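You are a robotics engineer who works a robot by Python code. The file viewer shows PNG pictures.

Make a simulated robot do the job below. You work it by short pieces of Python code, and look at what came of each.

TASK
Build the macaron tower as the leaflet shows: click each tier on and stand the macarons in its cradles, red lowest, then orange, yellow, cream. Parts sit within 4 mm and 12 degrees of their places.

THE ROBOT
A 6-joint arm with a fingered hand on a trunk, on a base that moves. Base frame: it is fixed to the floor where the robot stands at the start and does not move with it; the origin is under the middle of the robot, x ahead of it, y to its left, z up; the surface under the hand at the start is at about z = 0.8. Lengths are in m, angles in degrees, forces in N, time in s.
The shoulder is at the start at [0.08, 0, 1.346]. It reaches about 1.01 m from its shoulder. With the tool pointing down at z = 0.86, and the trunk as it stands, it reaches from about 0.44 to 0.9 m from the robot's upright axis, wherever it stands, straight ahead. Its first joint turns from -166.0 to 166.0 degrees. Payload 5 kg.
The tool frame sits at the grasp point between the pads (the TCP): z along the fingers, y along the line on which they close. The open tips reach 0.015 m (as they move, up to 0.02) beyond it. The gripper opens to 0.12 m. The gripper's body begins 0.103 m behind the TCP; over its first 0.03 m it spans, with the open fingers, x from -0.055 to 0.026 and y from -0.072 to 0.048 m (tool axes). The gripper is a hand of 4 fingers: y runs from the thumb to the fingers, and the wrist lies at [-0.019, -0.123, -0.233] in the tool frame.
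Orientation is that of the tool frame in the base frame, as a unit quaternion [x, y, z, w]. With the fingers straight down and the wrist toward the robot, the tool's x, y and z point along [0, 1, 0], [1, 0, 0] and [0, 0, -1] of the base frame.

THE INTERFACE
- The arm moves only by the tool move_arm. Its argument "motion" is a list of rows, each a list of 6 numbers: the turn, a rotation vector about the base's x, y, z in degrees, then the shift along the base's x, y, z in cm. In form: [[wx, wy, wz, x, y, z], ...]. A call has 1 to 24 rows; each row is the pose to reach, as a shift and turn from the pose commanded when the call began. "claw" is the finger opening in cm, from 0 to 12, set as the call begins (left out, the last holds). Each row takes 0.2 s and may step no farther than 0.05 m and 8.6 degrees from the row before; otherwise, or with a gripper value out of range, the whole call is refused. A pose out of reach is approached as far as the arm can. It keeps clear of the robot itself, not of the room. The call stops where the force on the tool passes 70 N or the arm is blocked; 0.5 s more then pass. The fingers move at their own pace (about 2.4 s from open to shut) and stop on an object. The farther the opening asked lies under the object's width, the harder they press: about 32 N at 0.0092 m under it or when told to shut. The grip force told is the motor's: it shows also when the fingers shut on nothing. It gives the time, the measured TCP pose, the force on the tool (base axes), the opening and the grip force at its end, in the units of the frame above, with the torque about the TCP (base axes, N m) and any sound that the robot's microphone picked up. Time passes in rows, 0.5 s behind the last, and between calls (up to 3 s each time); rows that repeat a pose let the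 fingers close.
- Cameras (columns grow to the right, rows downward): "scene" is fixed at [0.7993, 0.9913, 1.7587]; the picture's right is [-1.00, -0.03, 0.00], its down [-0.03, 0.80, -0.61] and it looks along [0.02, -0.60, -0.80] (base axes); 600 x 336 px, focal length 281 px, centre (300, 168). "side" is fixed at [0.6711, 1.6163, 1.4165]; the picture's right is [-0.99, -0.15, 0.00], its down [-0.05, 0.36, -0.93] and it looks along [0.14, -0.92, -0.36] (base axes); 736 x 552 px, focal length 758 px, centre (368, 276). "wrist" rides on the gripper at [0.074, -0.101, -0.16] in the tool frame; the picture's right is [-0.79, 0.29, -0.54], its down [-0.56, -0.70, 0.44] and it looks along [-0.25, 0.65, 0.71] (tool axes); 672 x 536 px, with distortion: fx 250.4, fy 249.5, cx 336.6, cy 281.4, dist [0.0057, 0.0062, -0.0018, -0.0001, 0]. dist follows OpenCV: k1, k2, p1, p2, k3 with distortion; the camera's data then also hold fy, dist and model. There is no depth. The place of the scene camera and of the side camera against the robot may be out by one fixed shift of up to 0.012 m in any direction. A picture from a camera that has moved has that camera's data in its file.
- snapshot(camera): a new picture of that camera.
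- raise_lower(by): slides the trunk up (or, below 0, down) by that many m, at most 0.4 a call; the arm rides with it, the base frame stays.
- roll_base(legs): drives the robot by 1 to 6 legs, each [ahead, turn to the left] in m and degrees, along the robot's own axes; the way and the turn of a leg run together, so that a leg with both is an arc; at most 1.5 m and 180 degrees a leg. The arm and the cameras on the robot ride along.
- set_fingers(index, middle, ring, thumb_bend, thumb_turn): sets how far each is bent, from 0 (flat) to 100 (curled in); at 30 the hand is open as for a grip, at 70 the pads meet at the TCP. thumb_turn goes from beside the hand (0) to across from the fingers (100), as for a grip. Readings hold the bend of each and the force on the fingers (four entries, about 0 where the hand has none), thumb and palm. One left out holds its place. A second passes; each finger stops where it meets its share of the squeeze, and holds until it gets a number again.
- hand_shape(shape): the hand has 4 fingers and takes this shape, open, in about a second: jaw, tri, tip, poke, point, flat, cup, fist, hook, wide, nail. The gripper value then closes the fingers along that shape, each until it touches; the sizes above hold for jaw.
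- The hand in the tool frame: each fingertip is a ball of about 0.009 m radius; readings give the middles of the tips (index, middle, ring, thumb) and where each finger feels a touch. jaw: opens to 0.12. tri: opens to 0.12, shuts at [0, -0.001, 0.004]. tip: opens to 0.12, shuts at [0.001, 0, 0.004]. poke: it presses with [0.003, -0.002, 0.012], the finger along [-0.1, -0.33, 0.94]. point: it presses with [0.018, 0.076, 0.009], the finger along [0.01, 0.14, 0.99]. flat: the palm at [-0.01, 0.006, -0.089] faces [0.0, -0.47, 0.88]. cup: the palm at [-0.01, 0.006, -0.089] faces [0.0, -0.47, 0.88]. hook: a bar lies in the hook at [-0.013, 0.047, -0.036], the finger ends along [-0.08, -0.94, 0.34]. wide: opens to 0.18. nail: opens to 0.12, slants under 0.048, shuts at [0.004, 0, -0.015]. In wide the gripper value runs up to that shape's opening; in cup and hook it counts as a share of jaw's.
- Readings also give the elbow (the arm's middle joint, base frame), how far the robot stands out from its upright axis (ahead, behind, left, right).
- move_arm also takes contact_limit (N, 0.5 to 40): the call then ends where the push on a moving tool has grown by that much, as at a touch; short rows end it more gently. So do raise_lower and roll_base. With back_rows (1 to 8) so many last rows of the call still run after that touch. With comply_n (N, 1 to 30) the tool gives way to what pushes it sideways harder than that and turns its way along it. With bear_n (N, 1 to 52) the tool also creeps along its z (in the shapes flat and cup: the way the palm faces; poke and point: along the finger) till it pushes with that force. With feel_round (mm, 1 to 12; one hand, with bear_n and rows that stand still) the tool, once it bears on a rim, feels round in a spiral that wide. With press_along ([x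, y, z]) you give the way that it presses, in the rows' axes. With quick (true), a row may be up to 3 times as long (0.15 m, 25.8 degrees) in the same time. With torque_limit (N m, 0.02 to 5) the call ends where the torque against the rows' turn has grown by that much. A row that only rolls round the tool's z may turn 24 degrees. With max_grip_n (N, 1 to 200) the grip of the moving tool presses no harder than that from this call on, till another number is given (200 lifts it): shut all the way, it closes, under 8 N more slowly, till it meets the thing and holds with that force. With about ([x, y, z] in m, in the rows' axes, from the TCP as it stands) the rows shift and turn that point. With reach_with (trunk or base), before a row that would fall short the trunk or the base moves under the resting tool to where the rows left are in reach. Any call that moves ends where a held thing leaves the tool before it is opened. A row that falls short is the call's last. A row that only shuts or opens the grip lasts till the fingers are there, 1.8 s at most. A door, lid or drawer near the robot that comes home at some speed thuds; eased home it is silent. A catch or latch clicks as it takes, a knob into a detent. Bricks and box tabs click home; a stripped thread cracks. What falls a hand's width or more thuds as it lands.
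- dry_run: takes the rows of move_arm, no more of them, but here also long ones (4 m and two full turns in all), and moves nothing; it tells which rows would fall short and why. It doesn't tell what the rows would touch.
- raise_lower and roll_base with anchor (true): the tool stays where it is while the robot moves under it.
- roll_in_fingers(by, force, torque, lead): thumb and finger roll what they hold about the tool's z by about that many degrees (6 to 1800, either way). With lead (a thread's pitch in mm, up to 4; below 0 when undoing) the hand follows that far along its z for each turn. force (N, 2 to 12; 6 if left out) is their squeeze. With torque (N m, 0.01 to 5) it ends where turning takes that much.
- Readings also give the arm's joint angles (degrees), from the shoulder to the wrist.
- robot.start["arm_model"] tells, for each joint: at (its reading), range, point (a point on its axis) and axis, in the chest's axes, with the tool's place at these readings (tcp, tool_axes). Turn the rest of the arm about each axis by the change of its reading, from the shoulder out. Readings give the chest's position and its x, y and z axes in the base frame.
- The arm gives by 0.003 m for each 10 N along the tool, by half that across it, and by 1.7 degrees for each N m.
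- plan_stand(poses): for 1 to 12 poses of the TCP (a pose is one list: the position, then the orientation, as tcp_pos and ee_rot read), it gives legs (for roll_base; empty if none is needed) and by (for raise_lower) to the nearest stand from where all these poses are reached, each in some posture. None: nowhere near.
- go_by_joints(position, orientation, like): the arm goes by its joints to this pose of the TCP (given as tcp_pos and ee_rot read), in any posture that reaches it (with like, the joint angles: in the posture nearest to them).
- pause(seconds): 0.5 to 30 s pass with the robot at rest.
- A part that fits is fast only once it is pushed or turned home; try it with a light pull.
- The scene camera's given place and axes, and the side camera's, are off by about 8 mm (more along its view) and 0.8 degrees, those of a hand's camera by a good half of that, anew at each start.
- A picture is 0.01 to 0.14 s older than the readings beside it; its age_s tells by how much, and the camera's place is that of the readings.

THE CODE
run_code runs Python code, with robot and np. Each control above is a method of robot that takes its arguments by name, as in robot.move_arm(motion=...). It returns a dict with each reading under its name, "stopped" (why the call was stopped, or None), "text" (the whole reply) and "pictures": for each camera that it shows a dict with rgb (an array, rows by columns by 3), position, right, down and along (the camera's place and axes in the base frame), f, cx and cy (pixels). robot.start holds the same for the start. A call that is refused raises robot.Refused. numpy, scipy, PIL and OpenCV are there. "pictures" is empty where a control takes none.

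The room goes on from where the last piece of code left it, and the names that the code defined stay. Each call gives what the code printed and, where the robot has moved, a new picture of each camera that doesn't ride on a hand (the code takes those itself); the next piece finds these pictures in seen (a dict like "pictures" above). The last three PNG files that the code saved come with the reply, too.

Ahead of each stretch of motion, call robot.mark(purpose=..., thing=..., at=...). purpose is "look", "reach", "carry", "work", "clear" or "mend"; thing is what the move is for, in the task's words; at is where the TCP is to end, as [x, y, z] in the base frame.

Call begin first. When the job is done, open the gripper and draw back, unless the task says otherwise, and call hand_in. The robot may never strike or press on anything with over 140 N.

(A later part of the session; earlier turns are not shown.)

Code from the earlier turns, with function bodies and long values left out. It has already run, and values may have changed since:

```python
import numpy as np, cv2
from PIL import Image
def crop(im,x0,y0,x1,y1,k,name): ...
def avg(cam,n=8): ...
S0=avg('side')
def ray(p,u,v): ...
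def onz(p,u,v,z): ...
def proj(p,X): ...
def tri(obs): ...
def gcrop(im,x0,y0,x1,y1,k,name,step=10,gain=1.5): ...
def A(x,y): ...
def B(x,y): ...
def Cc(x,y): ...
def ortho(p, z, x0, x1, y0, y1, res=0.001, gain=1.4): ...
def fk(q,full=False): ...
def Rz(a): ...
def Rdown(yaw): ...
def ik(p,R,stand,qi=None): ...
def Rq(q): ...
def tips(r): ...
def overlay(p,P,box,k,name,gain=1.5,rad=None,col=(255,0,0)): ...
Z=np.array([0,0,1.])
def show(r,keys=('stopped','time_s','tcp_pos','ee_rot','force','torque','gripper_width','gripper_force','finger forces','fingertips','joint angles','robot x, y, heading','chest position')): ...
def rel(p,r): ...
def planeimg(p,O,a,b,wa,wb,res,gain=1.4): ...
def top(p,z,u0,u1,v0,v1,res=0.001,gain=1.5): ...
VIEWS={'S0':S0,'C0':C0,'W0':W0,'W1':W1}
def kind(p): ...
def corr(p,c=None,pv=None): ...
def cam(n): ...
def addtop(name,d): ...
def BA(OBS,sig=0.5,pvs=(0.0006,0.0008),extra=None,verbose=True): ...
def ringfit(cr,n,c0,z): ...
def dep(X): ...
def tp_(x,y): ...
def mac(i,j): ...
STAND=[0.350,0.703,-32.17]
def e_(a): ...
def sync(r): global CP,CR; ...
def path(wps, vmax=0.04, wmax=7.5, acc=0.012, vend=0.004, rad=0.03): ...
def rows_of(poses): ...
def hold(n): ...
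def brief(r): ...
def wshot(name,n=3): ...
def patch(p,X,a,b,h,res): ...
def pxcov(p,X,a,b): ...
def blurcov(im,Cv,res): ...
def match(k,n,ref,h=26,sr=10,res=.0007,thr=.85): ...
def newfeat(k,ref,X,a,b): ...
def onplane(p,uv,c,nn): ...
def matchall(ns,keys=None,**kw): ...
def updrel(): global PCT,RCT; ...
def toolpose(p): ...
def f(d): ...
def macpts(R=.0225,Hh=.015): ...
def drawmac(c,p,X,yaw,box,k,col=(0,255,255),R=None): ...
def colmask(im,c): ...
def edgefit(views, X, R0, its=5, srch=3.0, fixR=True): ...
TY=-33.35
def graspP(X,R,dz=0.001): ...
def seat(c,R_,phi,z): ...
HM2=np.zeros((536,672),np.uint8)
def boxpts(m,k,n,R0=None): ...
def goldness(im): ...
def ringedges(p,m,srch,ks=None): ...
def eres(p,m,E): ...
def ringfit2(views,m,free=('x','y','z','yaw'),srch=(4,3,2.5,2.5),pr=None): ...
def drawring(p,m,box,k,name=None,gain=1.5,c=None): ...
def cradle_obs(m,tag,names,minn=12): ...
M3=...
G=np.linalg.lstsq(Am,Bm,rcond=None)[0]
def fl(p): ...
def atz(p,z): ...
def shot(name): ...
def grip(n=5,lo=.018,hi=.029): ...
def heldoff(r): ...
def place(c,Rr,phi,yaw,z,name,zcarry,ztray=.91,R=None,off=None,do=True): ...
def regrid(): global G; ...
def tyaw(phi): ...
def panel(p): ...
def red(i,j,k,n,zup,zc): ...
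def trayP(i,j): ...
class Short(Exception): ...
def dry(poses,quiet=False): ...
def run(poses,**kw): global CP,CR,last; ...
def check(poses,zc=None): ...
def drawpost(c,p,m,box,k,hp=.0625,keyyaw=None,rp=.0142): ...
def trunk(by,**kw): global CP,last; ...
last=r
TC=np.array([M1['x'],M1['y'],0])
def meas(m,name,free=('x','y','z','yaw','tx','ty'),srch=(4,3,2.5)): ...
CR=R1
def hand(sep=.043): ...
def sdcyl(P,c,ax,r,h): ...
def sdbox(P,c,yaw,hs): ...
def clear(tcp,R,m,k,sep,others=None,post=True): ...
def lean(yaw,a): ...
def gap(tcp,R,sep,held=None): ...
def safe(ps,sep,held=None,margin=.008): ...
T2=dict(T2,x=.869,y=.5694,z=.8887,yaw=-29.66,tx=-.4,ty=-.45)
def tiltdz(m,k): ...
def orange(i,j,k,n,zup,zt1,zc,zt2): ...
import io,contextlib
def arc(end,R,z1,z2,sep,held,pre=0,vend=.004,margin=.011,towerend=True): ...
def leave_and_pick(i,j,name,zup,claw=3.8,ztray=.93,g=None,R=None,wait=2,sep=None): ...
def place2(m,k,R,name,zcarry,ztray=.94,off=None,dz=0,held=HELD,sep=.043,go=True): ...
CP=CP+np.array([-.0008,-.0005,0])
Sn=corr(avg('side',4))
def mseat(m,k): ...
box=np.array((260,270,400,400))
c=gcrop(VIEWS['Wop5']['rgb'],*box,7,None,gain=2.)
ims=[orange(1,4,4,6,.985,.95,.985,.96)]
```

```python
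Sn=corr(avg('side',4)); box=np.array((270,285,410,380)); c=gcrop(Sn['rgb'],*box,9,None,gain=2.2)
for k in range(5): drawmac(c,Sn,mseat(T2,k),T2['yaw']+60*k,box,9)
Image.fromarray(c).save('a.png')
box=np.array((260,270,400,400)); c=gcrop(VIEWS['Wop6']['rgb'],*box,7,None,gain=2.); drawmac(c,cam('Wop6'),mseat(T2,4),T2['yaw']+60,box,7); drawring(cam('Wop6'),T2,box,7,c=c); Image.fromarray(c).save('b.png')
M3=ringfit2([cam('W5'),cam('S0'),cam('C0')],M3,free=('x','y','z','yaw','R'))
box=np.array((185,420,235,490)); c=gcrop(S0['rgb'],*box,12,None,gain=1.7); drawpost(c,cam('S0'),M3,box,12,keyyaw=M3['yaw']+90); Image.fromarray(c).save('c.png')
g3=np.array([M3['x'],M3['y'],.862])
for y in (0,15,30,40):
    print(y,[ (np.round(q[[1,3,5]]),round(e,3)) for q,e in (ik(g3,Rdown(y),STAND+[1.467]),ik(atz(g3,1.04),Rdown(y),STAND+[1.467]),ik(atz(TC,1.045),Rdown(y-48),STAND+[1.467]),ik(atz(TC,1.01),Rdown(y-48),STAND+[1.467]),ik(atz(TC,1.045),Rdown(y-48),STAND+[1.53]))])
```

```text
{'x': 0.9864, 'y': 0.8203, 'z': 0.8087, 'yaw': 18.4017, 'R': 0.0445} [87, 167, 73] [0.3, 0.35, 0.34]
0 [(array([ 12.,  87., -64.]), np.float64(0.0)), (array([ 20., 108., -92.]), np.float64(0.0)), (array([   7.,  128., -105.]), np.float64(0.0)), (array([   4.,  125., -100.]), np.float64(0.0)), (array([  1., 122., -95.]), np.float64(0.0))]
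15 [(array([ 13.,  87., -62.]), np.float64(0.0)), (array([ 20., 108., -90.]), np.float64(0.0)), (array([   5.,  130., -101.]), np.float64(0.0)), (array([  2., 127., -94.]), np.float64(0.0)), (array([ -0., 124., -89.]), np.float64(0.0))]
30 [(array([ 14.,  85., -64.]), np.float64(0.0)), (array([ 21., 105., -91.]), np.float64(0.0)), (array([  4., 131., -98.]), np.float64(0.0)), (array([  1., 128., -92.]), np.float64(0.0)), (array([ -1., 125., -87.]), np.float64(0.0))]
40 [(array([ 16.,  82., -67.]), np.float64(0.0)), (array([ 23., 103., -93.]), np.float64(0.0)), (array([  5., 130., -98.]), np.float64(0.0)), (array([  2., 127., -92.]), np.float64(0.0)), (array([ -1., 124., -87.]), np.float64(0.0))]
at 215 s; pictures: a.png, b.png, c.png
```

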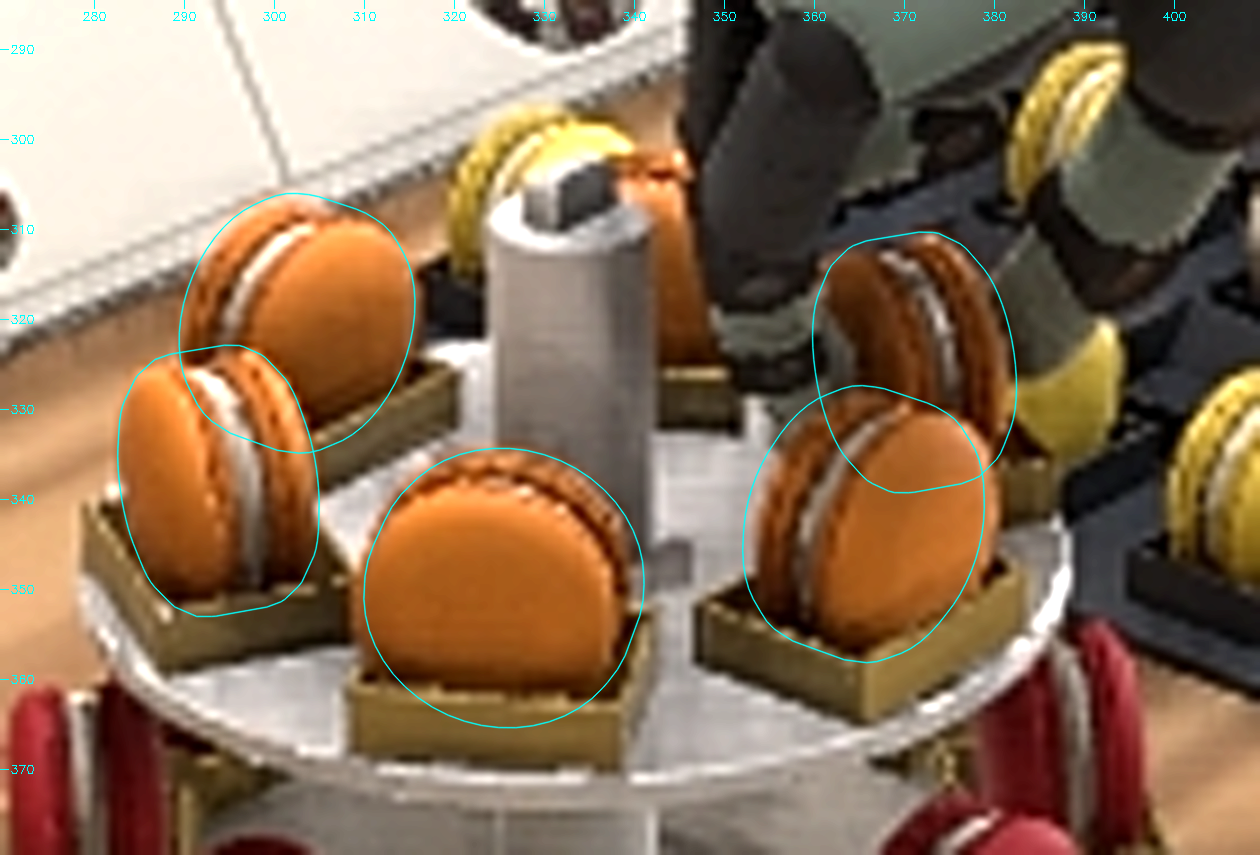

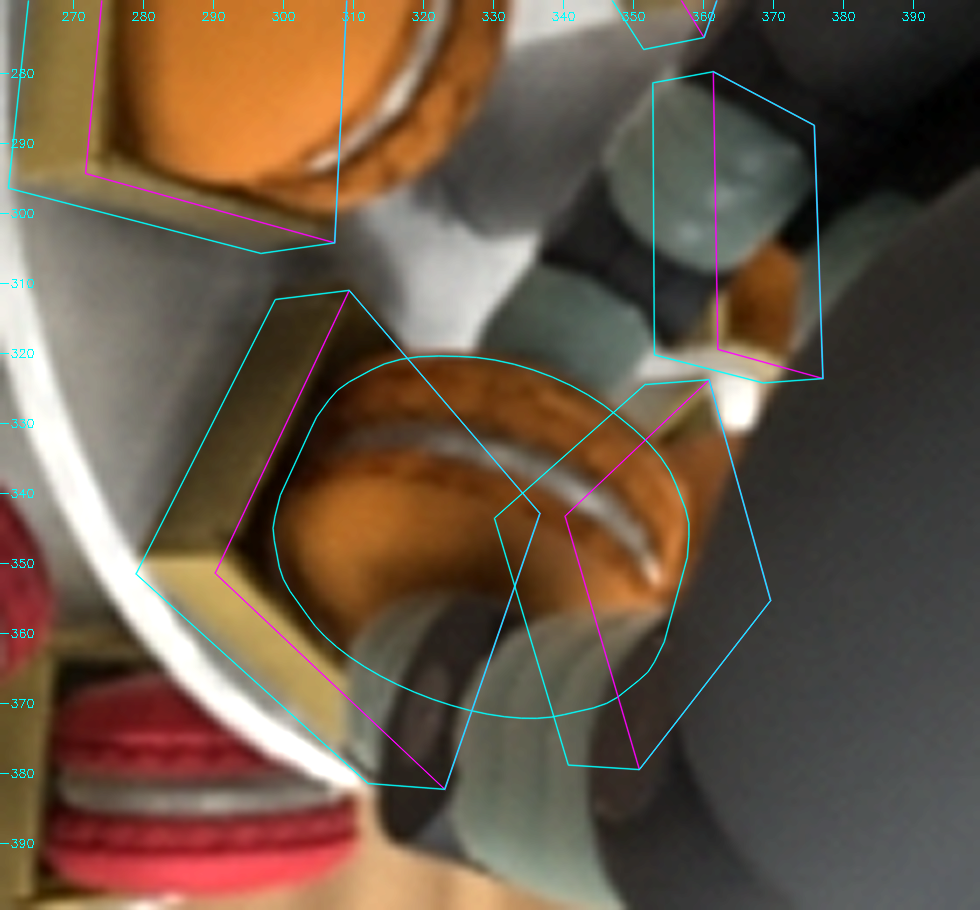

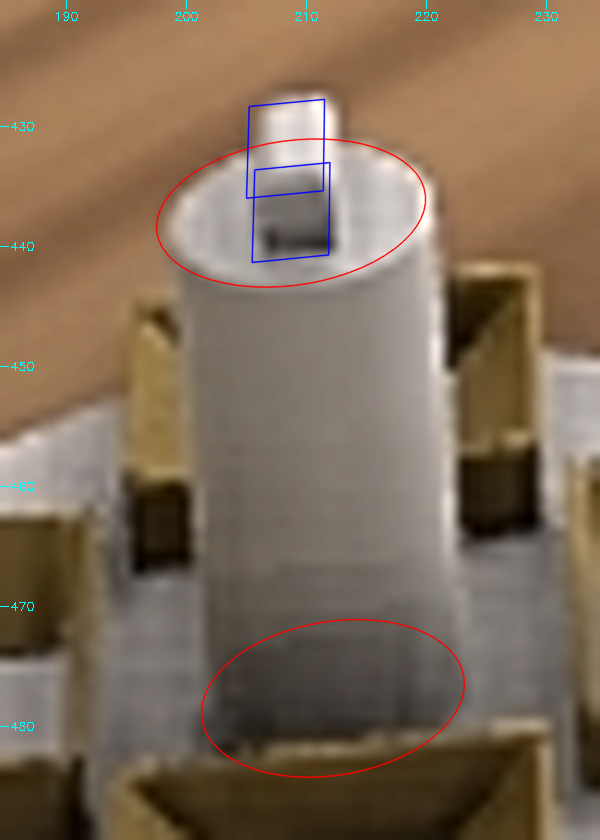

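```python
Y3=30
g3=np.array([M3['x'],M3['y'],.861])+.002*e_(Y3)
CP=CP+np.array([.0006,.0002,.0002])
ps=arc(atz(g3,.895),Rdown(Y3),.99,.96,.0535,None,pre=2,towerend=False)
assert check(ps)
robot.mark(purpose='reach',thing='third tier (four cradles), by its post',at=fl(g3))
r=run(ps,claw=3.8); brief(r)
p=shot('Wt3'); HM=HM2
m=ringfit2([cam('Wt3')],M3,free=('x','y','yaw'),srch=(4,3,2.5)); ringfit2([cam('Wt3')],M3,free=('x','y','z','yaw'),srch=(4,3,2.5))
box=np.array((200,270,400,470)); c=drawring(cam('Wt3'),m,box,5); drawpost(c,cam('Wt3'),m,box,5,keyyaw=m['yaw']+90); Image.fromarray(c).save('a.png')
tP,tR=toolpose(p); print(tP,CP,tR.T@(np.array([m['x'],m['y'],m['z']])-tP), last['fingertips'])
Sn=corr(avg('side',4)); box=np.array((255,285,415,430)); c=gcrop(Sn['rgb'],*box,7,None,gain=2.)
for k in range(6): drawmac(c,Sn,mseat(T2,k),T2['yaw']+60*k,box,7)
Image.fromarray(c).save('b.png')
```

```text
arc 0.99 0.96 17
t 220.7 stop None tcp [0.9864, 0.8213, 0.8964] err mm [-1.7  0.   1.4] deg [-0.1 -0.2 -0.3] F [-0.3, -0.4, -0.5] w 0.0399 gf 0.0 ff [0.0, 0.1, 0.0, 0.1, 0.1, 0.0]
   cam err mm [0.2 0.9 2. ] deg [-0.  -0.3 -0.2]
{'x': 0.988, 'y': 0.8184, 'yaw': 17.892} [111] [0.2]
{'x': 0.9889, 'y': 0.8179, 'z': 0.8052, 'yaw': 18.4366} [108] [0.13]
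[0.98835985 0.82222333 0.89701595] [0.98812532 0.82127666 0.895     ] [-0.00282163 -0.0026359   0.08827198] [[0.001, 0.0284, 0.0045], [-0.0126, -0.0033, -0.0564], [-0.0332, -0.0088, -0.0648], [-0.0001, -0.0301, 0.0033]]
at 221 s; pictures: scene, side, a.png, b.png
```

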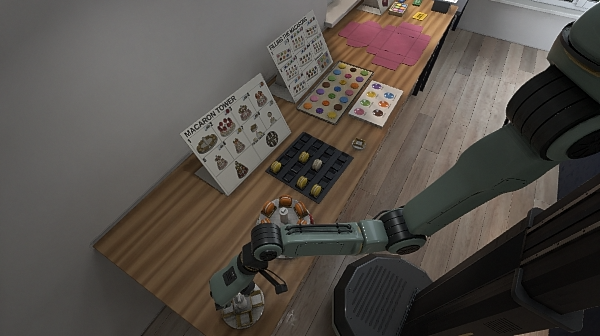

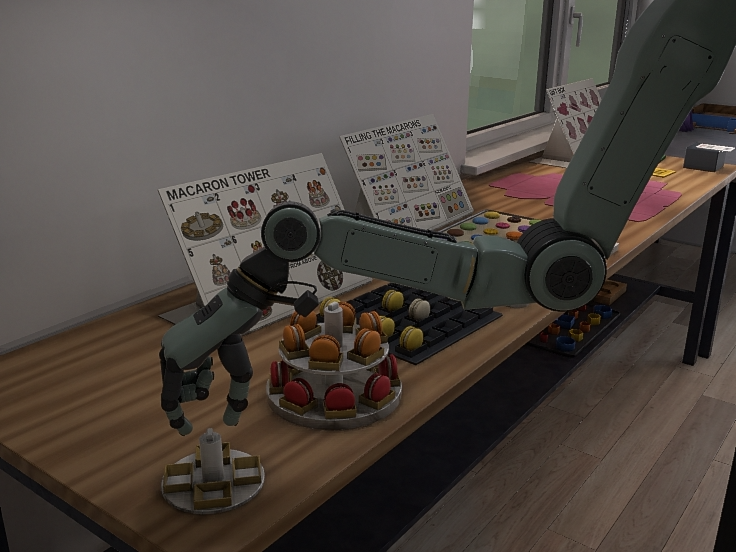

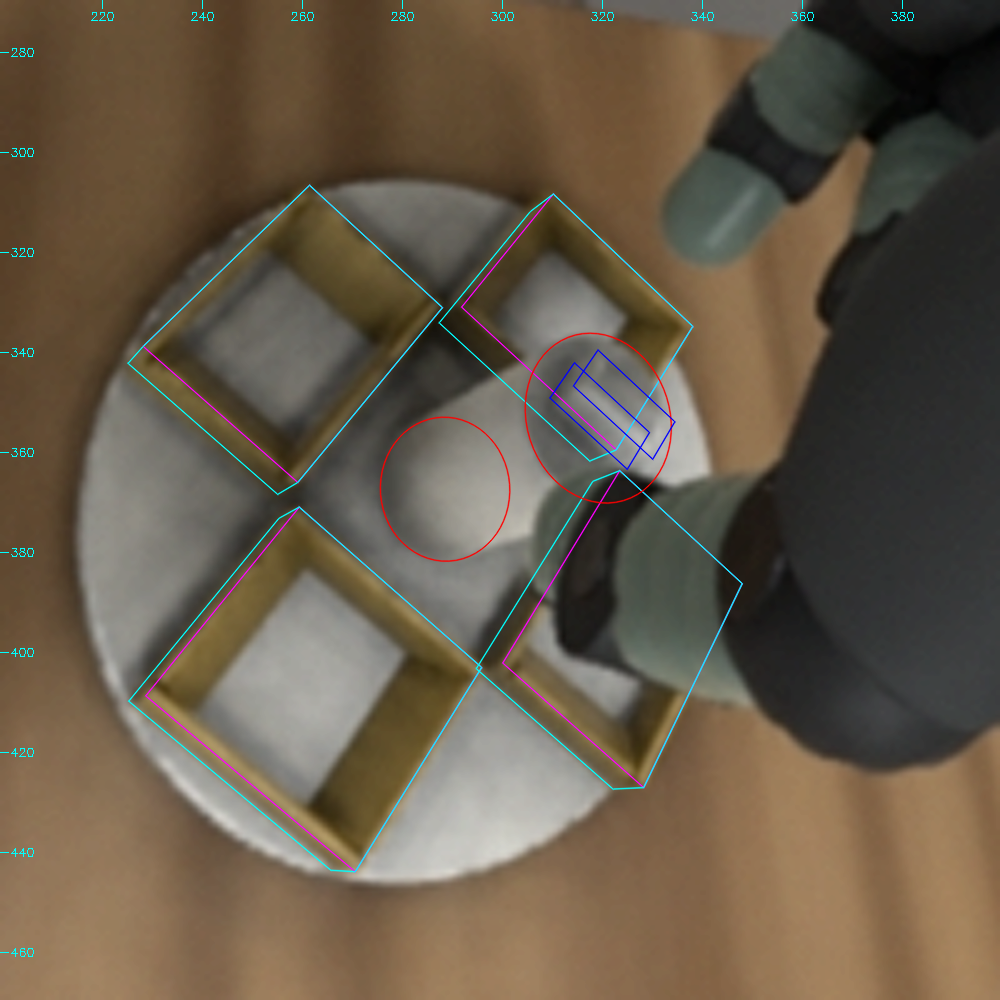

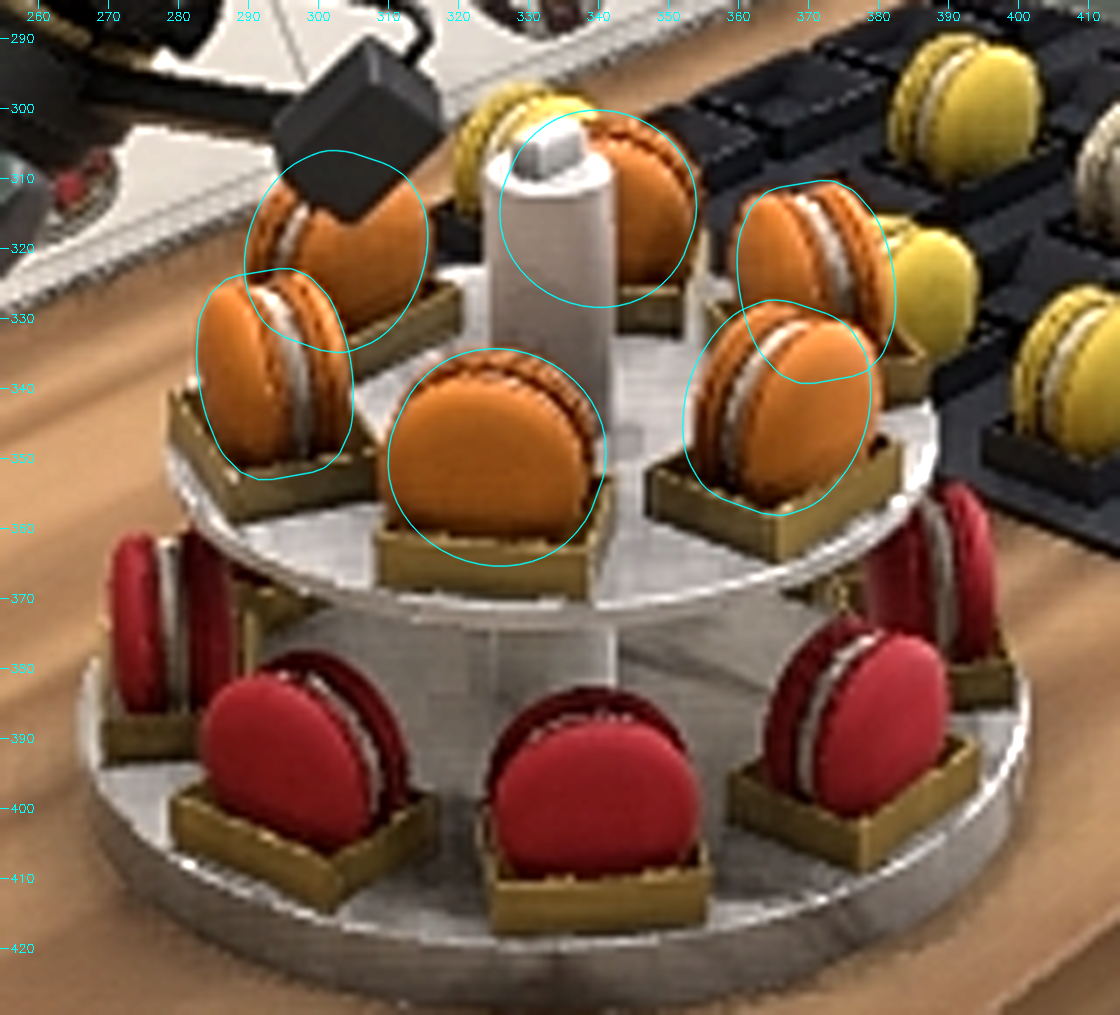

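```python
M3m=m
g=atz(CP+CR@np.array([-.0028,-.0006,0]),.860)
r=run(path([(atz(g,.885),None,.005),(g,None)],vmax=.01),claw=4.2); brief(r)
p=shot('Wt3b'); m=ringfit2([cam('Wt3b')],M3m,free=('x','y','yaw'),srch=(4,3,2.5)); tP,tR=toolpose(p); o=tR.T@(np.array([m['x'],m['y'],m['z']])-tP); print(o)
if abs(o[0])<.002:
    r=run(hold(2),claw=0,max_grip_n=10); brief(r); print(r['fingertips'])
    p=shot('Wt3c'); m=ringfit2([cam('Wt3c')],m,free=('x','y','yaw'),srch=(4,3,2.5)); tP,tR=toolpose(p); o=tR.T@(np.array([m['x'],m['y'],m['z']])-tP); print(o)
    box=np.array((200,250,400,450)); c=drawring(cam('Wt3c'),m,box,5); drawpost(c,cam('Wt3c'),m,box,5,keyyaw=m['yaw']+90); Image.fromarray(c).save('a.png')
```

```text
t 221.9 stop None tcp [0.9887, 0.8179, 0.8604] err mm [-0.3 -0.7  0.4] deg [-0.1 -0.1 -0.3] F [-0.6, 0.6, -0.2] w 0.0423 gf 0.3 ff [0.0, 0.1, 0.0, 0.0, 0.0, 0.1]
   cam err mm [1.2 1.2 0.2] deg [-0.  -0.1 -0.2]
{'x': 0.9874, 'y': 0.8193, 'yaw': 18.0866} [115] [0.28]
[ 0.00107221 -0.00266676  0.05147317]
t 224.0 stop None tcp [0.9888, 0.8178, 0.8604] err mm [-0.2 -0.8  0.4] deg [-0.2 -0.3 -0.3] F [-0.8, 0.4, 0.3] w 0.0254 gf 10.0 ff [8.1, 0.1, 0.0, 0.1, 8.0, 0.0]
    ['mean force: [0.17, -0.02, -0.1]', 'touch: [[0.0024, 0.0145, 0.0035], -, -, [-0.0006, -0.0138, 0.0028]]']
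[[0.002, 0.0196, 0.0038], [-0.0112, -0.004, -0.066], [-0.0329, -0.0064, -0.075], [0.0001, -0.0206, 0.0033]]
   cam err mm [1.2 1.  0.2] deg [-0.  -0.2 -0.2]
{'x': 0.9889, 'y': 0.8206, 'yaw': 18.9791} [122] [0.3]
[ 0.00165723 -0.00085304  0.05147084]
at 224 s; pictures: scene, side, a.png
```

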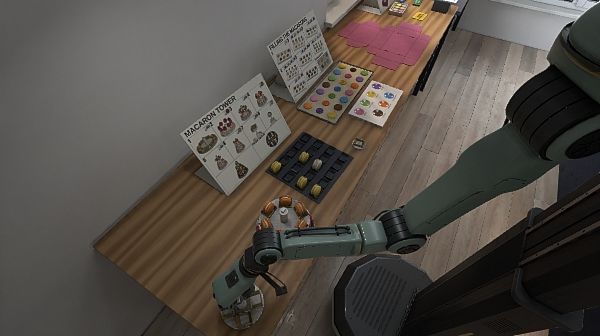

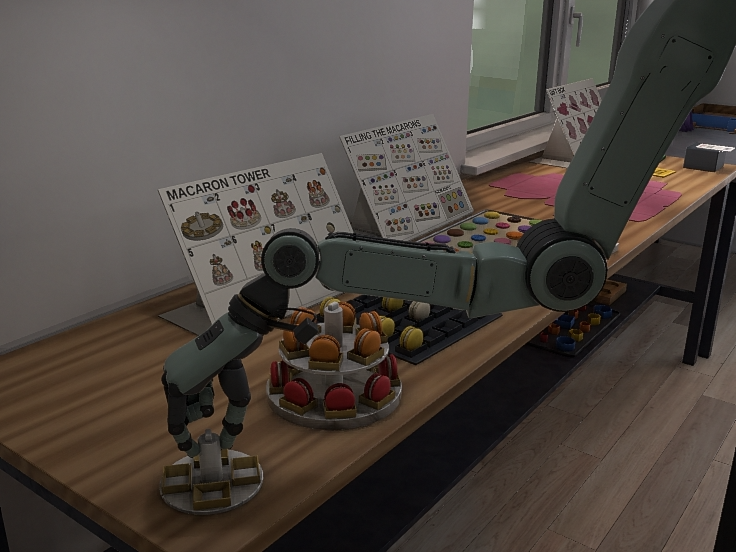

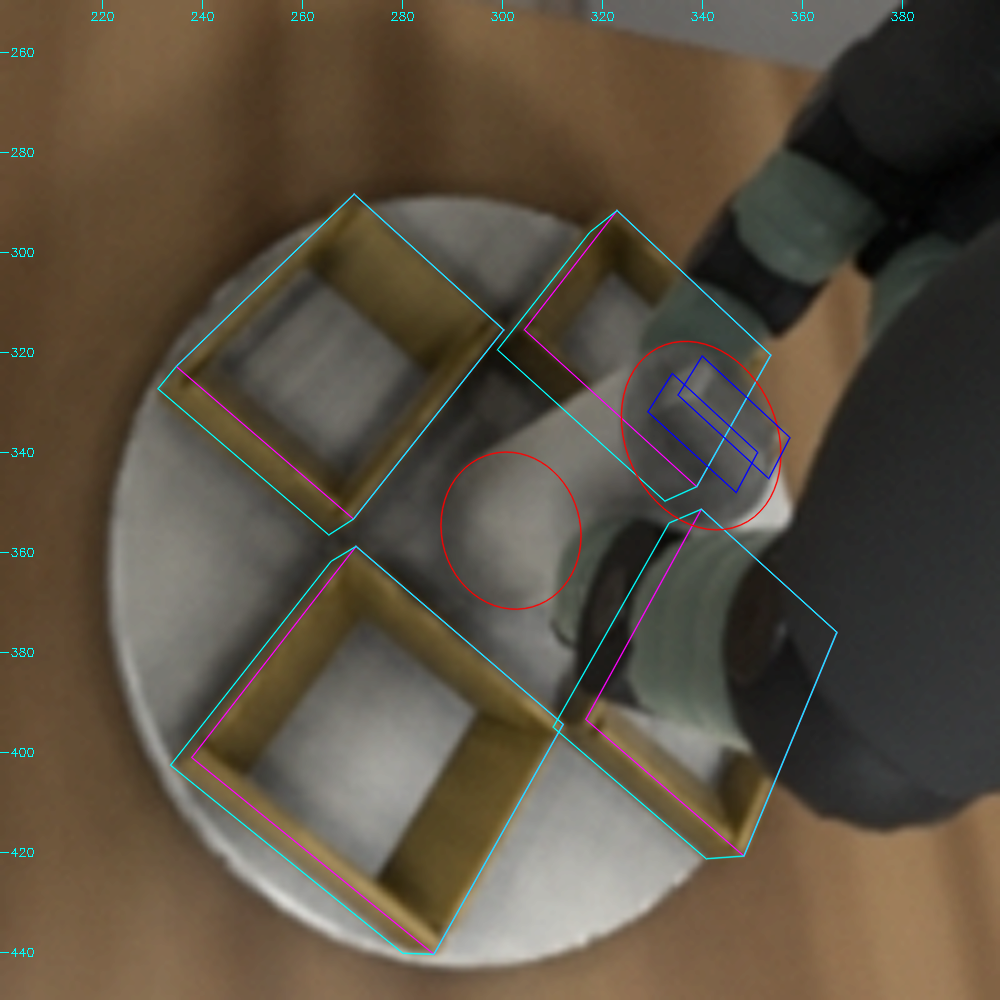

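```python
YP=Y3-(m['yaw']-T2['yaw']); RP=Rdown(YP); off=np.array([.0012,-.0008,0])
PT2=np.array([T2['x']-.0003,T2['y']+.0003,0])
hp=atz(PT2,1.0225)-RP@off
plate=np.array([[.06*np.cos(t),.06*np.sin(t),.049,.009] for t in np.linspace(0,6.28,16)]+[[.03*np.cos(t),.03*np.sin(t),.049,.009] for t in np.linspace(0,6.28,8)])
ps=path([(atz(CP,1.02),None,.05),(atz(hp,1.05),RP,.02),(hp,None)],vmax=.032,acc=.009,vend=.002)
assert safe(ps,.043,plate) and check(ps)
robot.mark(purpose='carry',thing='third tier onto the post of the second',at=fl(atz(hp,1.008)))
r=run(ps); brief(r); print(r['fingertips'])
t3=dict(M3,x=PT2[0],y=PT2[1],z=1.0225-.0513,yaw=T2['yaw'],tx=0,ty=0)
t3,Sn,Cn=meas(t3,'Wt3d',srch=(5,4,3,2.5))
def compare(name,Sn,Cn,t,below,ks=None):
    for lab,p in (('S',Sn),('C',Cn),('W',cam(name))):
        with contextlib.redirect_stdout(io.StringIO()):
            a=ringfit2([p],t,free=('x','y','yaw'),srch=(2.5,2)); b=ringfit2([p],below,free=('x','y'),srch=(2.5,2))
        print('  ',lab,'held',round(a['x'],4),round(a['y'],4),round(a['yaw'],1),'below',round(b['x'],4),round(b['y'],4))
compare('Wt3d',Sn,Cn,t3,T2)
box=np.array((130,200,430,500)); c=drawring(cam('Wt3d'),t3,box,3); drawring(cam('Wt3d'),T2,box,3,c=c); Image.fromarray(c).save('a.png')
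box=np.array((280,240,390,375)); c=drawring(Sn,t3,box,8,gain=2); drawpost(c,Sn,t3,box,8); Image.fromarray(c).save('b.png')
```

```text
gaps mm {'ring1': 41, 'post1': 25}
t 228.3 stop None tcp [0.8688, 0.5684, 1.0211] err mm [-0.3  0.1 -1.4] deg [-0.1 -0.1 -0.2] F [0.0, 0.3, -0.4] w 0.0236 gf 9.8 ff [8.0, 0.0, 0.0, 0.0, 8.0, 0.0]
    ['touch: [[0.0018, 0.0132, 0.0053], -, -, [0.0001, -0.0139, 0.003]]']
[[0.0025, 0.0196, 0.0054], [-0.0112, -0.0028, -0.0687], [-0.0337, -0.0049, -0.0779], [-0.0002, -0.0219, 0.003]]
   cam err mm [-0.3  0.6 -2.3] deg [-0.1  0.1 -0.1]
{'x': 0.8677, 'y': 0.5713, 'z': 0.9688, 'yaw': -29.6826, 'tx': -0.0449, 'ty': 0.2282} [140, 134, 54] [0.24, 0.36, 0.2]
   off mm -1.2 1.9
   S held 0.8665 0.5712 -29.6 below 0.869 0.5695
   C held 0.8672 0.5712 -29.3 below 0.8695 0.5692
   W held 0.8677 0.5715 -29.7 below 0.8709 0.5701
at 228 s; pictures: scene, side, a.png, b.png
```

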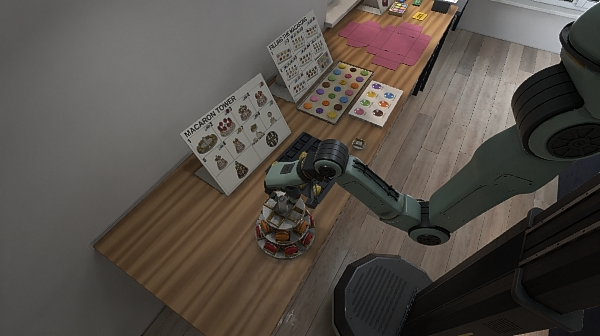

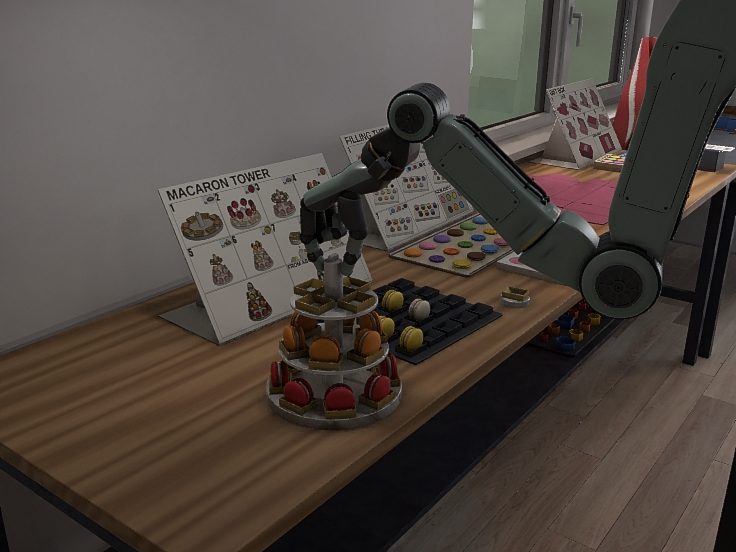

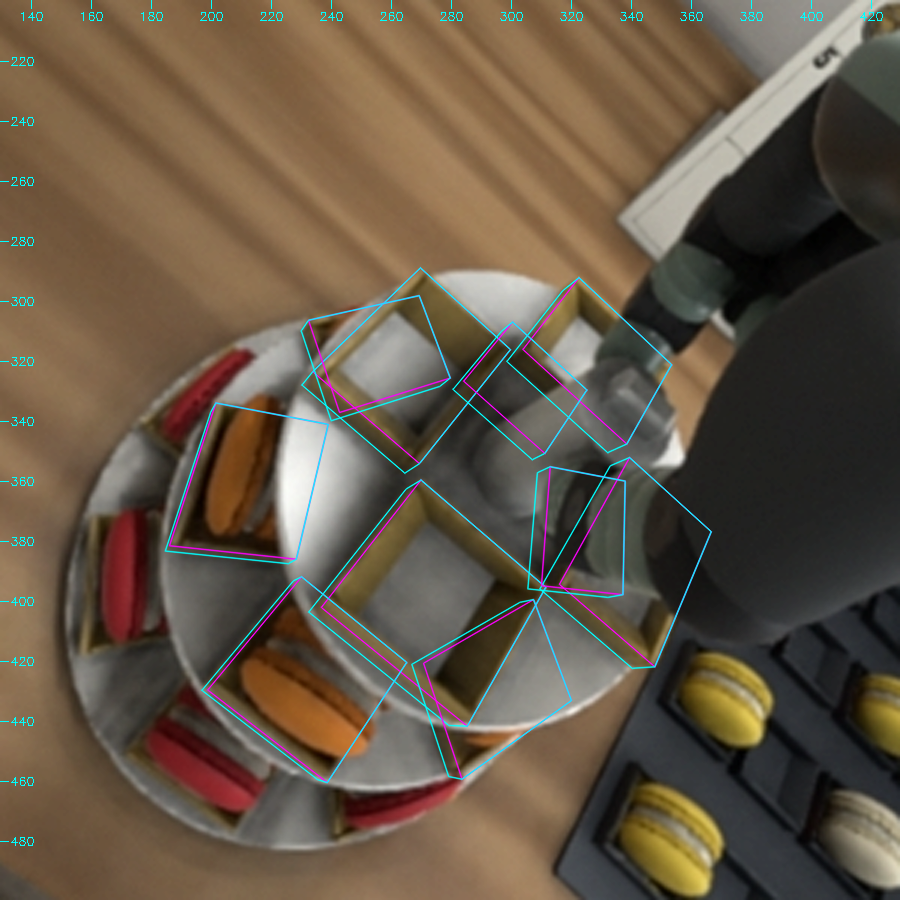

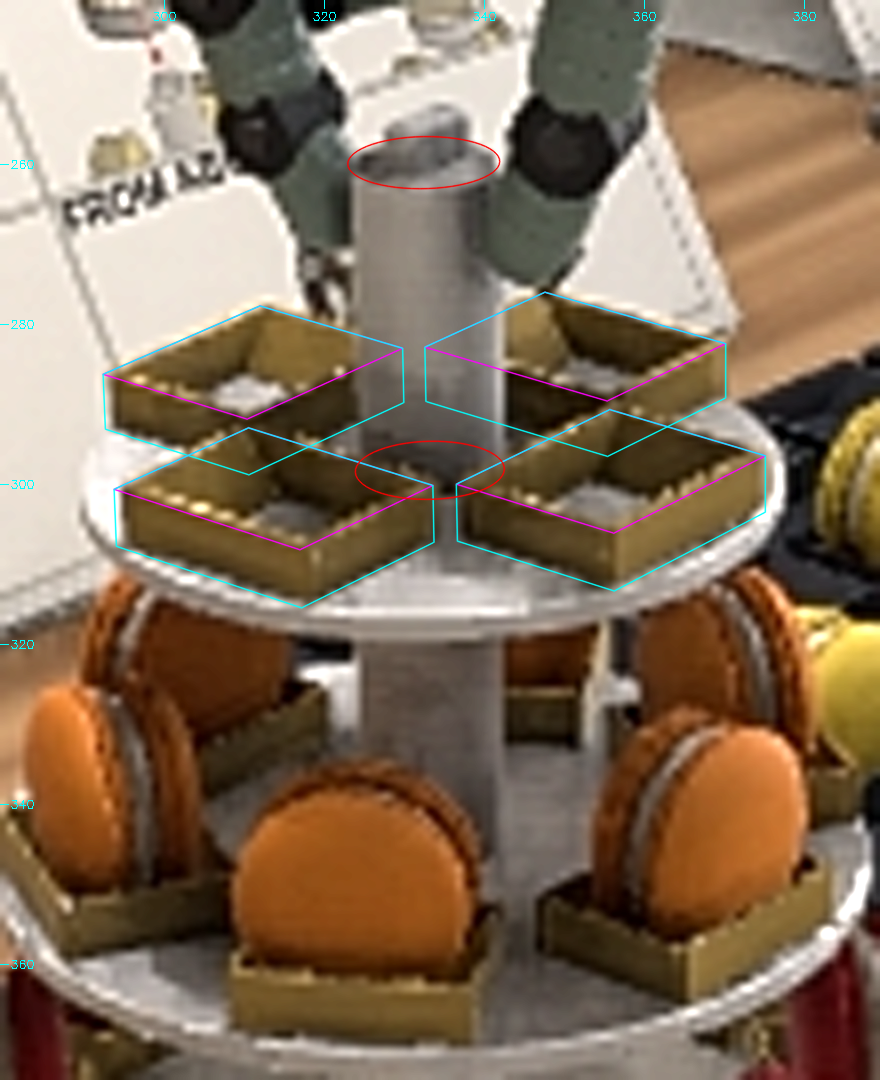

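```python
c1=CP+np.array([.0023,-.0015,0]); R1=CR.copy()
robot.mark(purpose='work',thing='click the third tier onto the second',at=fl(c1-Z*.013))
r=run([(c1-Z*d,R1) for d in (.0005,.0015,.003,.005,.007,.009,.011,.013,.015,.017)],contact_limit=8); print(r['text'])
t3,Sn,Cn=meas(dict(t3,x=PT2[0],y=PT2[1],z=t3['z']+r['tcp_pos'][2]-1.021),'Wt3e'); compare('Wt3e',Sn,Cn,t3,T2)
```

```text
time_s: 230.2
tcp_pos: [0.872, 0.5664, 1.019]
ee_rot: [0.813, 0.583, 0.001, 0.002]
force: [0.6, -0.1, 1.6]
torque: [-0.02, -0.05, 0.0]
gripper_width: 0.0232
gripper_force: 9.8
shape: tip
bend: [62.0, 100.0, 100.0, 63.0, 100.0]
finger forces: [8.6, 0.0, 0.1, 0.0, 8.2, 0.0]
fingertips: [[0.002, 0.0201, 0.0049], [-0.0112, -0.0028, -0.0687], [-0.0337, -0.0049, -0.0779], [-0.0002, -0.0214, 0.0033]]
touch: [[0.0004, 0.0125, 0.0052], -, -, [0.0004, -0.0139, 0.0034]]
joint angles: [-19.4, 2.2, 0.0, 127.6, -3.7, -92.7, 4.6]
elbow: [0.4679, 0.653, 1.061]
joints allow a turn about the tool's z of: [60.0, -70.0]
trunk travel left (down, up): [-0.747, 0.093]
robot x, y, heading: [0.3505, 0.7016, -32.0]
stands out: [0.571, 0.296, 0.338, 0.338]
chest position: [0.3493, 0.7059, 1.4673]
chest axes: [[0.847, -0.5316, 0.0003], [0.5316, 0.847, 0.0001], [-0.0003, 0.0001, 1.0]]
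stopped in row 7: the force on the tool changed by as much as was asked; the commanded pose now lies on the row's line, as far along as the tool got
   cam err mm [-1.3 -0.5 -0.9] deg [-0.  -0.1 -0.1]
{'x': 0.8709, 'y': 0.5678, 'z': 0.9658, 'yaw': -30.3096, 'tx': 0.0673, 'ty': -0.6716} [145, 131, 50] [0.26, 0.2, 0.2]
   off mm 2.0 -1.6
   S held 0.8712 0.5676 -30.3 below 0.8689 0.5695
   C held 0.8711 0.5684 -30.0 below 0.8689 0.5699
   W held 0.8708 0.5678 -30.3 below 0.8699 0.5699
at 230 s; pictures: scene, side
```

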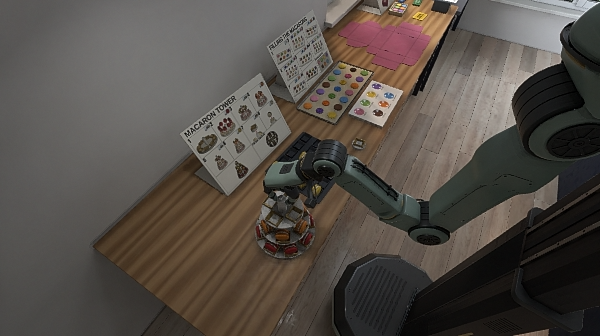

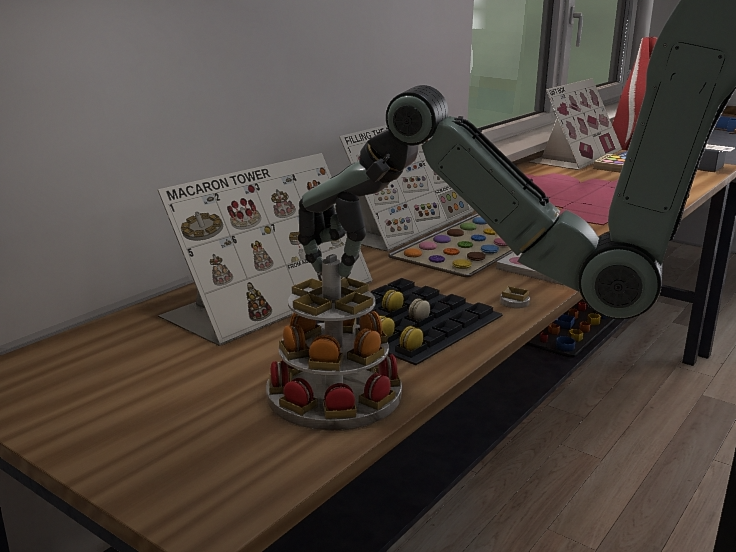

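```python
CP=np.array([c1[0],c1[1],1.0195]); CR=R1
d=np.array([-.0021,.0017,0]); R2=Rz(.4)@R1
r=run([(CP+Z*.0012+d*.3,R2),(CP+Z*.0012+d,R2)]); brief(r)
t3,Sn,Cn=meas(dict(t3,x=PT2[0],y=PT2[1]),'Wt3f'); compare('Wt3f',Sn,Cn,t3,T2)
```

```text
t 231.0 stop None tcp [0.8698, 0.5683, 1.0197] err mm [ 0.5 -0.2 -1. ] deg [-0.1 -0.2 -0.1] F [0.6, -0.2, -1.3] w 0.0229 gf 10.1 ff [8.1, 0.0, 0.0, 0.0, 8.1, 0.0]
    ['touch: [[0.0015, 0.0133, 0.0047], -, -, [-0.0001, -0.0147, 0.0045]]']
   cam err mm [-0.2  0.9 -0.9] deg [-0.2 -0.3 -0.1]
{'x': 0.8689, 'y': 0.5708, 'z': 0.9665, 'yaw': -29.9498, 'tx': -0.0646, 'ty': -0.4465} [152, 135, 51] [0.3, 0.27, 0.19]
   off mm 0.0 1.4
   S held 0.8684 0.5706 -30.1 below 0.8687 0.5694
   C held 0.8682 0.5704 -30.0 below 0.8701 0.5703
   W held 0.8689 0.5709 -30.0 below 0.8698 0.569
at 231 s; pictures: scene, side
```

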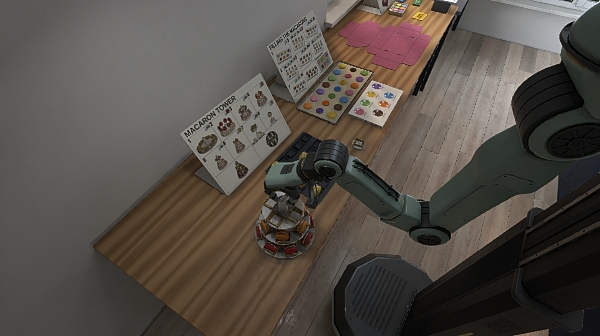

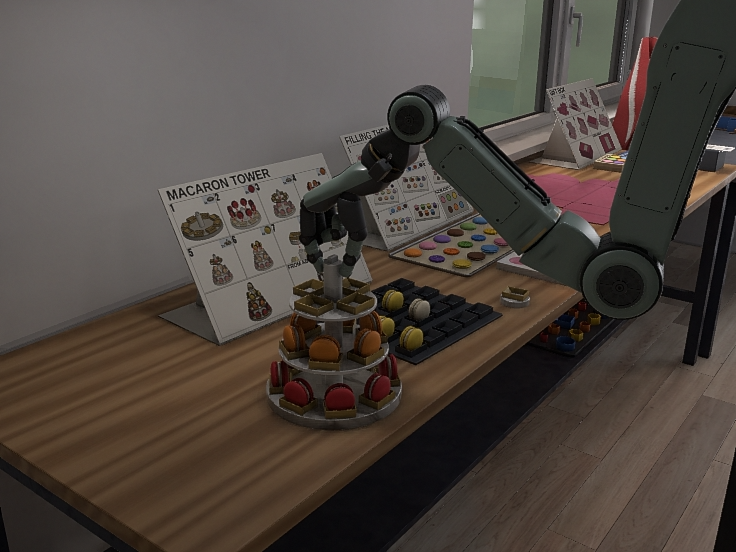

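```python
c1=CP+np.array([.0001,-.0004,0]); R1=CR.copy()
r=run([(c1-Z*d,R1) for d in (.002,.004,.006,.008,.010,.012,.014,.016)],contact_limit=8); brief(r)
t3,Sn,Cn=meas(dict(t3,x=PT2[0],y=PT2[1],z=t3['z']+r['tcp_pos'][2]-1.02),'Wt3g'); compare('Wt3g',Sn,Cn,t3,T2)
```

```text
t 233.3 stop stopped in row 8: the force on the tool changed by as much as was asked; the commanded pose now lies on the row's line, as far along as the tool got tcp [0.8699, 0.5675, 1.0092] err mm [0. 0. 0.] deg [0. 0. 0.] F [-0.1, -0.9, 1.9] w 0.0241 gf 10.4 ff [9.0, 0.0, 0.0, 0.1, 8.3, 0.0]
    ['touch: [[0.0008, 0.0126, 0.0049], -, -, [-0.0001, -0.0134, 0.0025]]', 'heard: snap', "stopped in row 8: the force on the tool changed by as much as was asked; the commanded pose now lies on the row's line, as far along as the tool got"]
   cam err mm [-0.3  0.6 -0.2] deg [-0.1 -0.   0.1]
{'x': 0.869, 'y': 0.5694, 'z': 0.9565, 'yaw': -28.1549, 'tx': 0.2896, 'ty': -0.5505} [141, 126, 49] [0.23, 0.27, 0.19]
   off mm 0.1 -0.0
   S held 0.8686 0.5694 -28.2 below 0.8686 0.5694
   C held 0.8684 0.5697 -28.4 below 0.8701 0.5696
   W held 0.8691 0.5694 -28.1 below 0.8708 0.5704
at 233 s; pictures: scene, side
```

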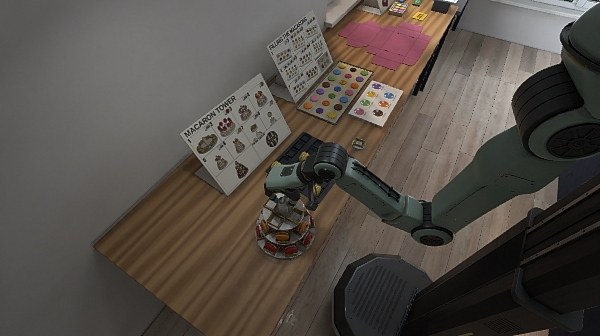

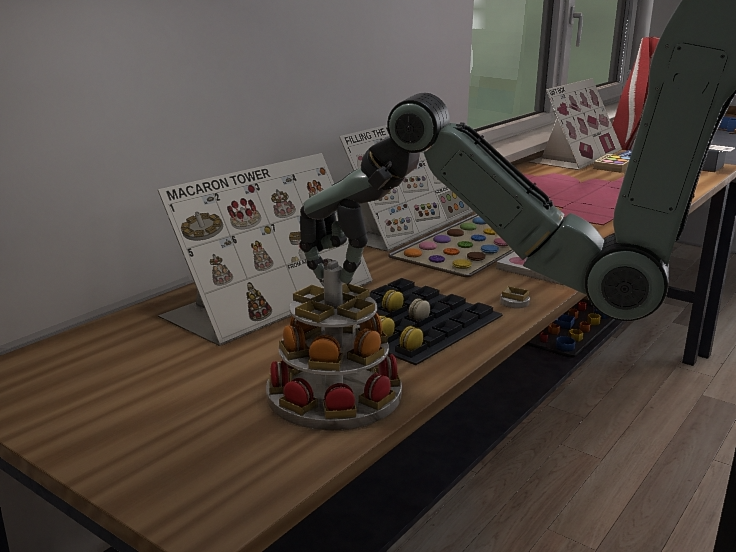

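```python
CP=np.array([c1[0],c1[1],1.009]); CR=R1; c2=CP.copy()
robot.mark(purpose='work',thing='light pull to check the third tier',at=fl(c2+Z*.003))
r=run([(c2+Z*d,R1) for d in (.0015,.0028,.0032,.0032,.0032)]); brief(r)
t3b,Sn,Cn=meas(t3,'Wt3h')
T3=dict(t3,x=.869,y=.5694,z=.9565,yaw=-28.25,R=.044,tx=0,ty=-.2)
OFFR=np.array([0.0005,-.001,.004])
for k in range(4):
    phi=T3['yaw']+90*k; yaw=(phi+90+101)%180-101
    for a in (0,15,25):
        R=lean(yaw,a); tcp=seat(TC,.044,phi,T3['z']+.0235)-R@OFFR
        cl=[clear(tcp+Z*dz,R,T3,k,.071) for dz in (0,.005,.01,.02,.03)]
        s={kk:round(float(1000*min(c[kk] for c in cl)),1) for kk in cl[0]}; out=[]
        for zc in (1.467,1.50):
            q,e=ik(tcp,R,STAND+[zc]); q2,e2=ik(atz(tcp,1.07),R,STAND+[zc],q); out.append((int(e<2e-3),int(e2<2e-3),int(q[1]),int(q[5]),int(q2[5])))
        print(k,round(phi),round(yaw),a,s,out)
for ij in ((0,0),(1,0),(2,2),(3,0)):
    for a in (0,15,25):
        R=lean(TY+90,a); X=G[0]+ij[0]*G[1]+ij[1]*G[2]; tcp=X-R@OFFR; out=[]
        for zc in (1.467,1.50):
            q,e=ik(tcp,R,STAND+[zc]); q2,e2=ik(atz(tcp,1.04),R,STAND+[zc],q); out.append((int(e<2e-3),int(e2<2e-3),int(q[1]),int(q[3]),int(q[5]),int(q2[5])))
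        print(ij,a,out)
```

```text
t 234.3 stop None tcp [0.8692, 0.5673, 1.0092] err mm [-0.2 -0.8 -3. ] deg [-0.1 -0.2 -0.1] F [1.5, -0.3, -5.2] w 0.0234 gf 9.8 ff [8.4, 0.0, 0.1, 0.0, 6.9, 0.0]
    ['mean force: [1.5, 0.16, -4.78]', 'touch: [[0.0006, 0.0128, 0.0049], -, -, [0.0005, -0.0139, 0.0026]]']
   cam err mm [ 0.8  0.3 -2.5] deg [-0.2 -0.2 -0. ]
{'x': 0.8697, 'y': 0.5699, 'z': 0.9567, 'yaw': -28.1947, 'tx': 0.2188, 'ty': -0.7054} [152, 130, 51] [0.24, 0.36, 0.33]
   off mm 0.8 0.4
0 -28 62 0 {'post': 33.4, 'key': 40.5, 'cr': 8.4, 'mac': 13.0} [(1, 0, 21, -109, -114), (1, 0, 19, -106, -114)]
0 -28 62 15 {'post': 22.3, 'key': 30.0, 'cr': 8.5, 'mac': 10.3} [(1, 1, 12, -100, -111), (1, 1, 11, -96, -107)]
0 -28 62 25 {'post': 14.2, 'key': 20.0, 'cr': 8.5, 'mac': 6.8} [(1, 1, 7, -92, -104), (1, 1, 5, -88, -100)]
1 62 -28 0 {'post': 1.5, 'key': -5.5, 'cr': 8.5, 'mac': 12.4} [(1, 1, 1, -89, -104), (1, 1, 0, -83, -98)]
1 62 -28 15 {'post': 11.2, 'key': 9.9, 'cr': 8.5, 'mac': 12.5} [(1, 1, 5, -95, -107), (1, 1, 3, -90, -102)]
1 62 -28 25 {'post': 19.4, 'key': 20.0, 'cr': 8.5, 'mac': 12.5} [(1, 1, 8, -97, -108), (1, 1, 6, -93, -104)]
2 152 62 0 {'post': 1.5, 'key': -1.9, 'cr': 8.4, 'mac': 12.5} [(1, 0, 9, -113, -114), (1, 0, 7, -109, -114)]
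2 152 62 15 {'post': 11.3, 'key': 13.6, 'cr': 8.5, 'mac': 12.6} [(1, 0, 1, -103, -114), (1, 1, 0, -98, -110)]
2 152 62 25 {'post': 19.5, 'key': 23.8, 'cr': 8.5, 'mac': 12.7} [(1, 1, -4, -94, -107), (1, 1, -6, -89, -102)]
3 242 -28 0 {'post': 33.5, 'key': 39.5, 'cr': 8.5, 'mac': 13.1} [(1, 1, -2, -87, -103), (1, 1, -4, -81, -97)]
3 242 -28 15 {'post': 22.4, 'key': 26.3, 'cr': 8.5, 'mac': 10.4} [(1, 1, 0, -91, -105), (1, 1, -1, -86, -100)]
3 242 -28 25 {'post': 14.3, 'key': 16.5, 'cr': 8.5, 'mac': 6.9} [(1, 1, 1, -93, -105), (1, 1, 0, -88, -100)]
(0, 0) 0 [(1, 0, 11, 83, -104, -114), (1, 0, 12, 77, -100, -114)]
(0, 0) 15 [(1, 0, 3, 93, -96, -114), (1, 0, 3, 87, -92, -114)]
(0, 0) 25 [(1, 1, -1, 97, -89, -114), (1, 1, -1, 91, -85, -110)]
(1, 0) 0 [(1, 0, 21, 68, -99, -114), (1, 0, 22, 61, -94, -114)]
(1, 0) 15 [(1, 0, 12, 81, -92, -114), (1, 1, 12, 75, -88, -113)]
(1, 0) 25 [(1, 1, 7, 87, -86, -110), (1, 1, 7, 81, -82, -106)]
(2, 2) 0 [(1, 0, 44, 29, -90, -114), (0, 0, 49, 11, -79, -114)]
(2, 2) 15 [(1, 0, 29, 55, -90, -114), (1, 1, 31, 47, -85, -112)]
(2, 2) 25 [(1, 1, 23, 64, -87, -110), (1, 1, 24, 56, -82, -107)]
(3, 0) 0 [(0, 1, 53, 11, -74, -110), (0, 1, 50, 11, -70, -107)]
(3, 0) 15 [(1, 1, 35, 46, -79, -105), (1, 1, 38, 34, -73, -102)]
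(3, 0) 25 [(1, 1, 27, 57, -76, -100), (1, 1, 29, 48, -71, -97)]
at 234 s; pictures: scene, side
```

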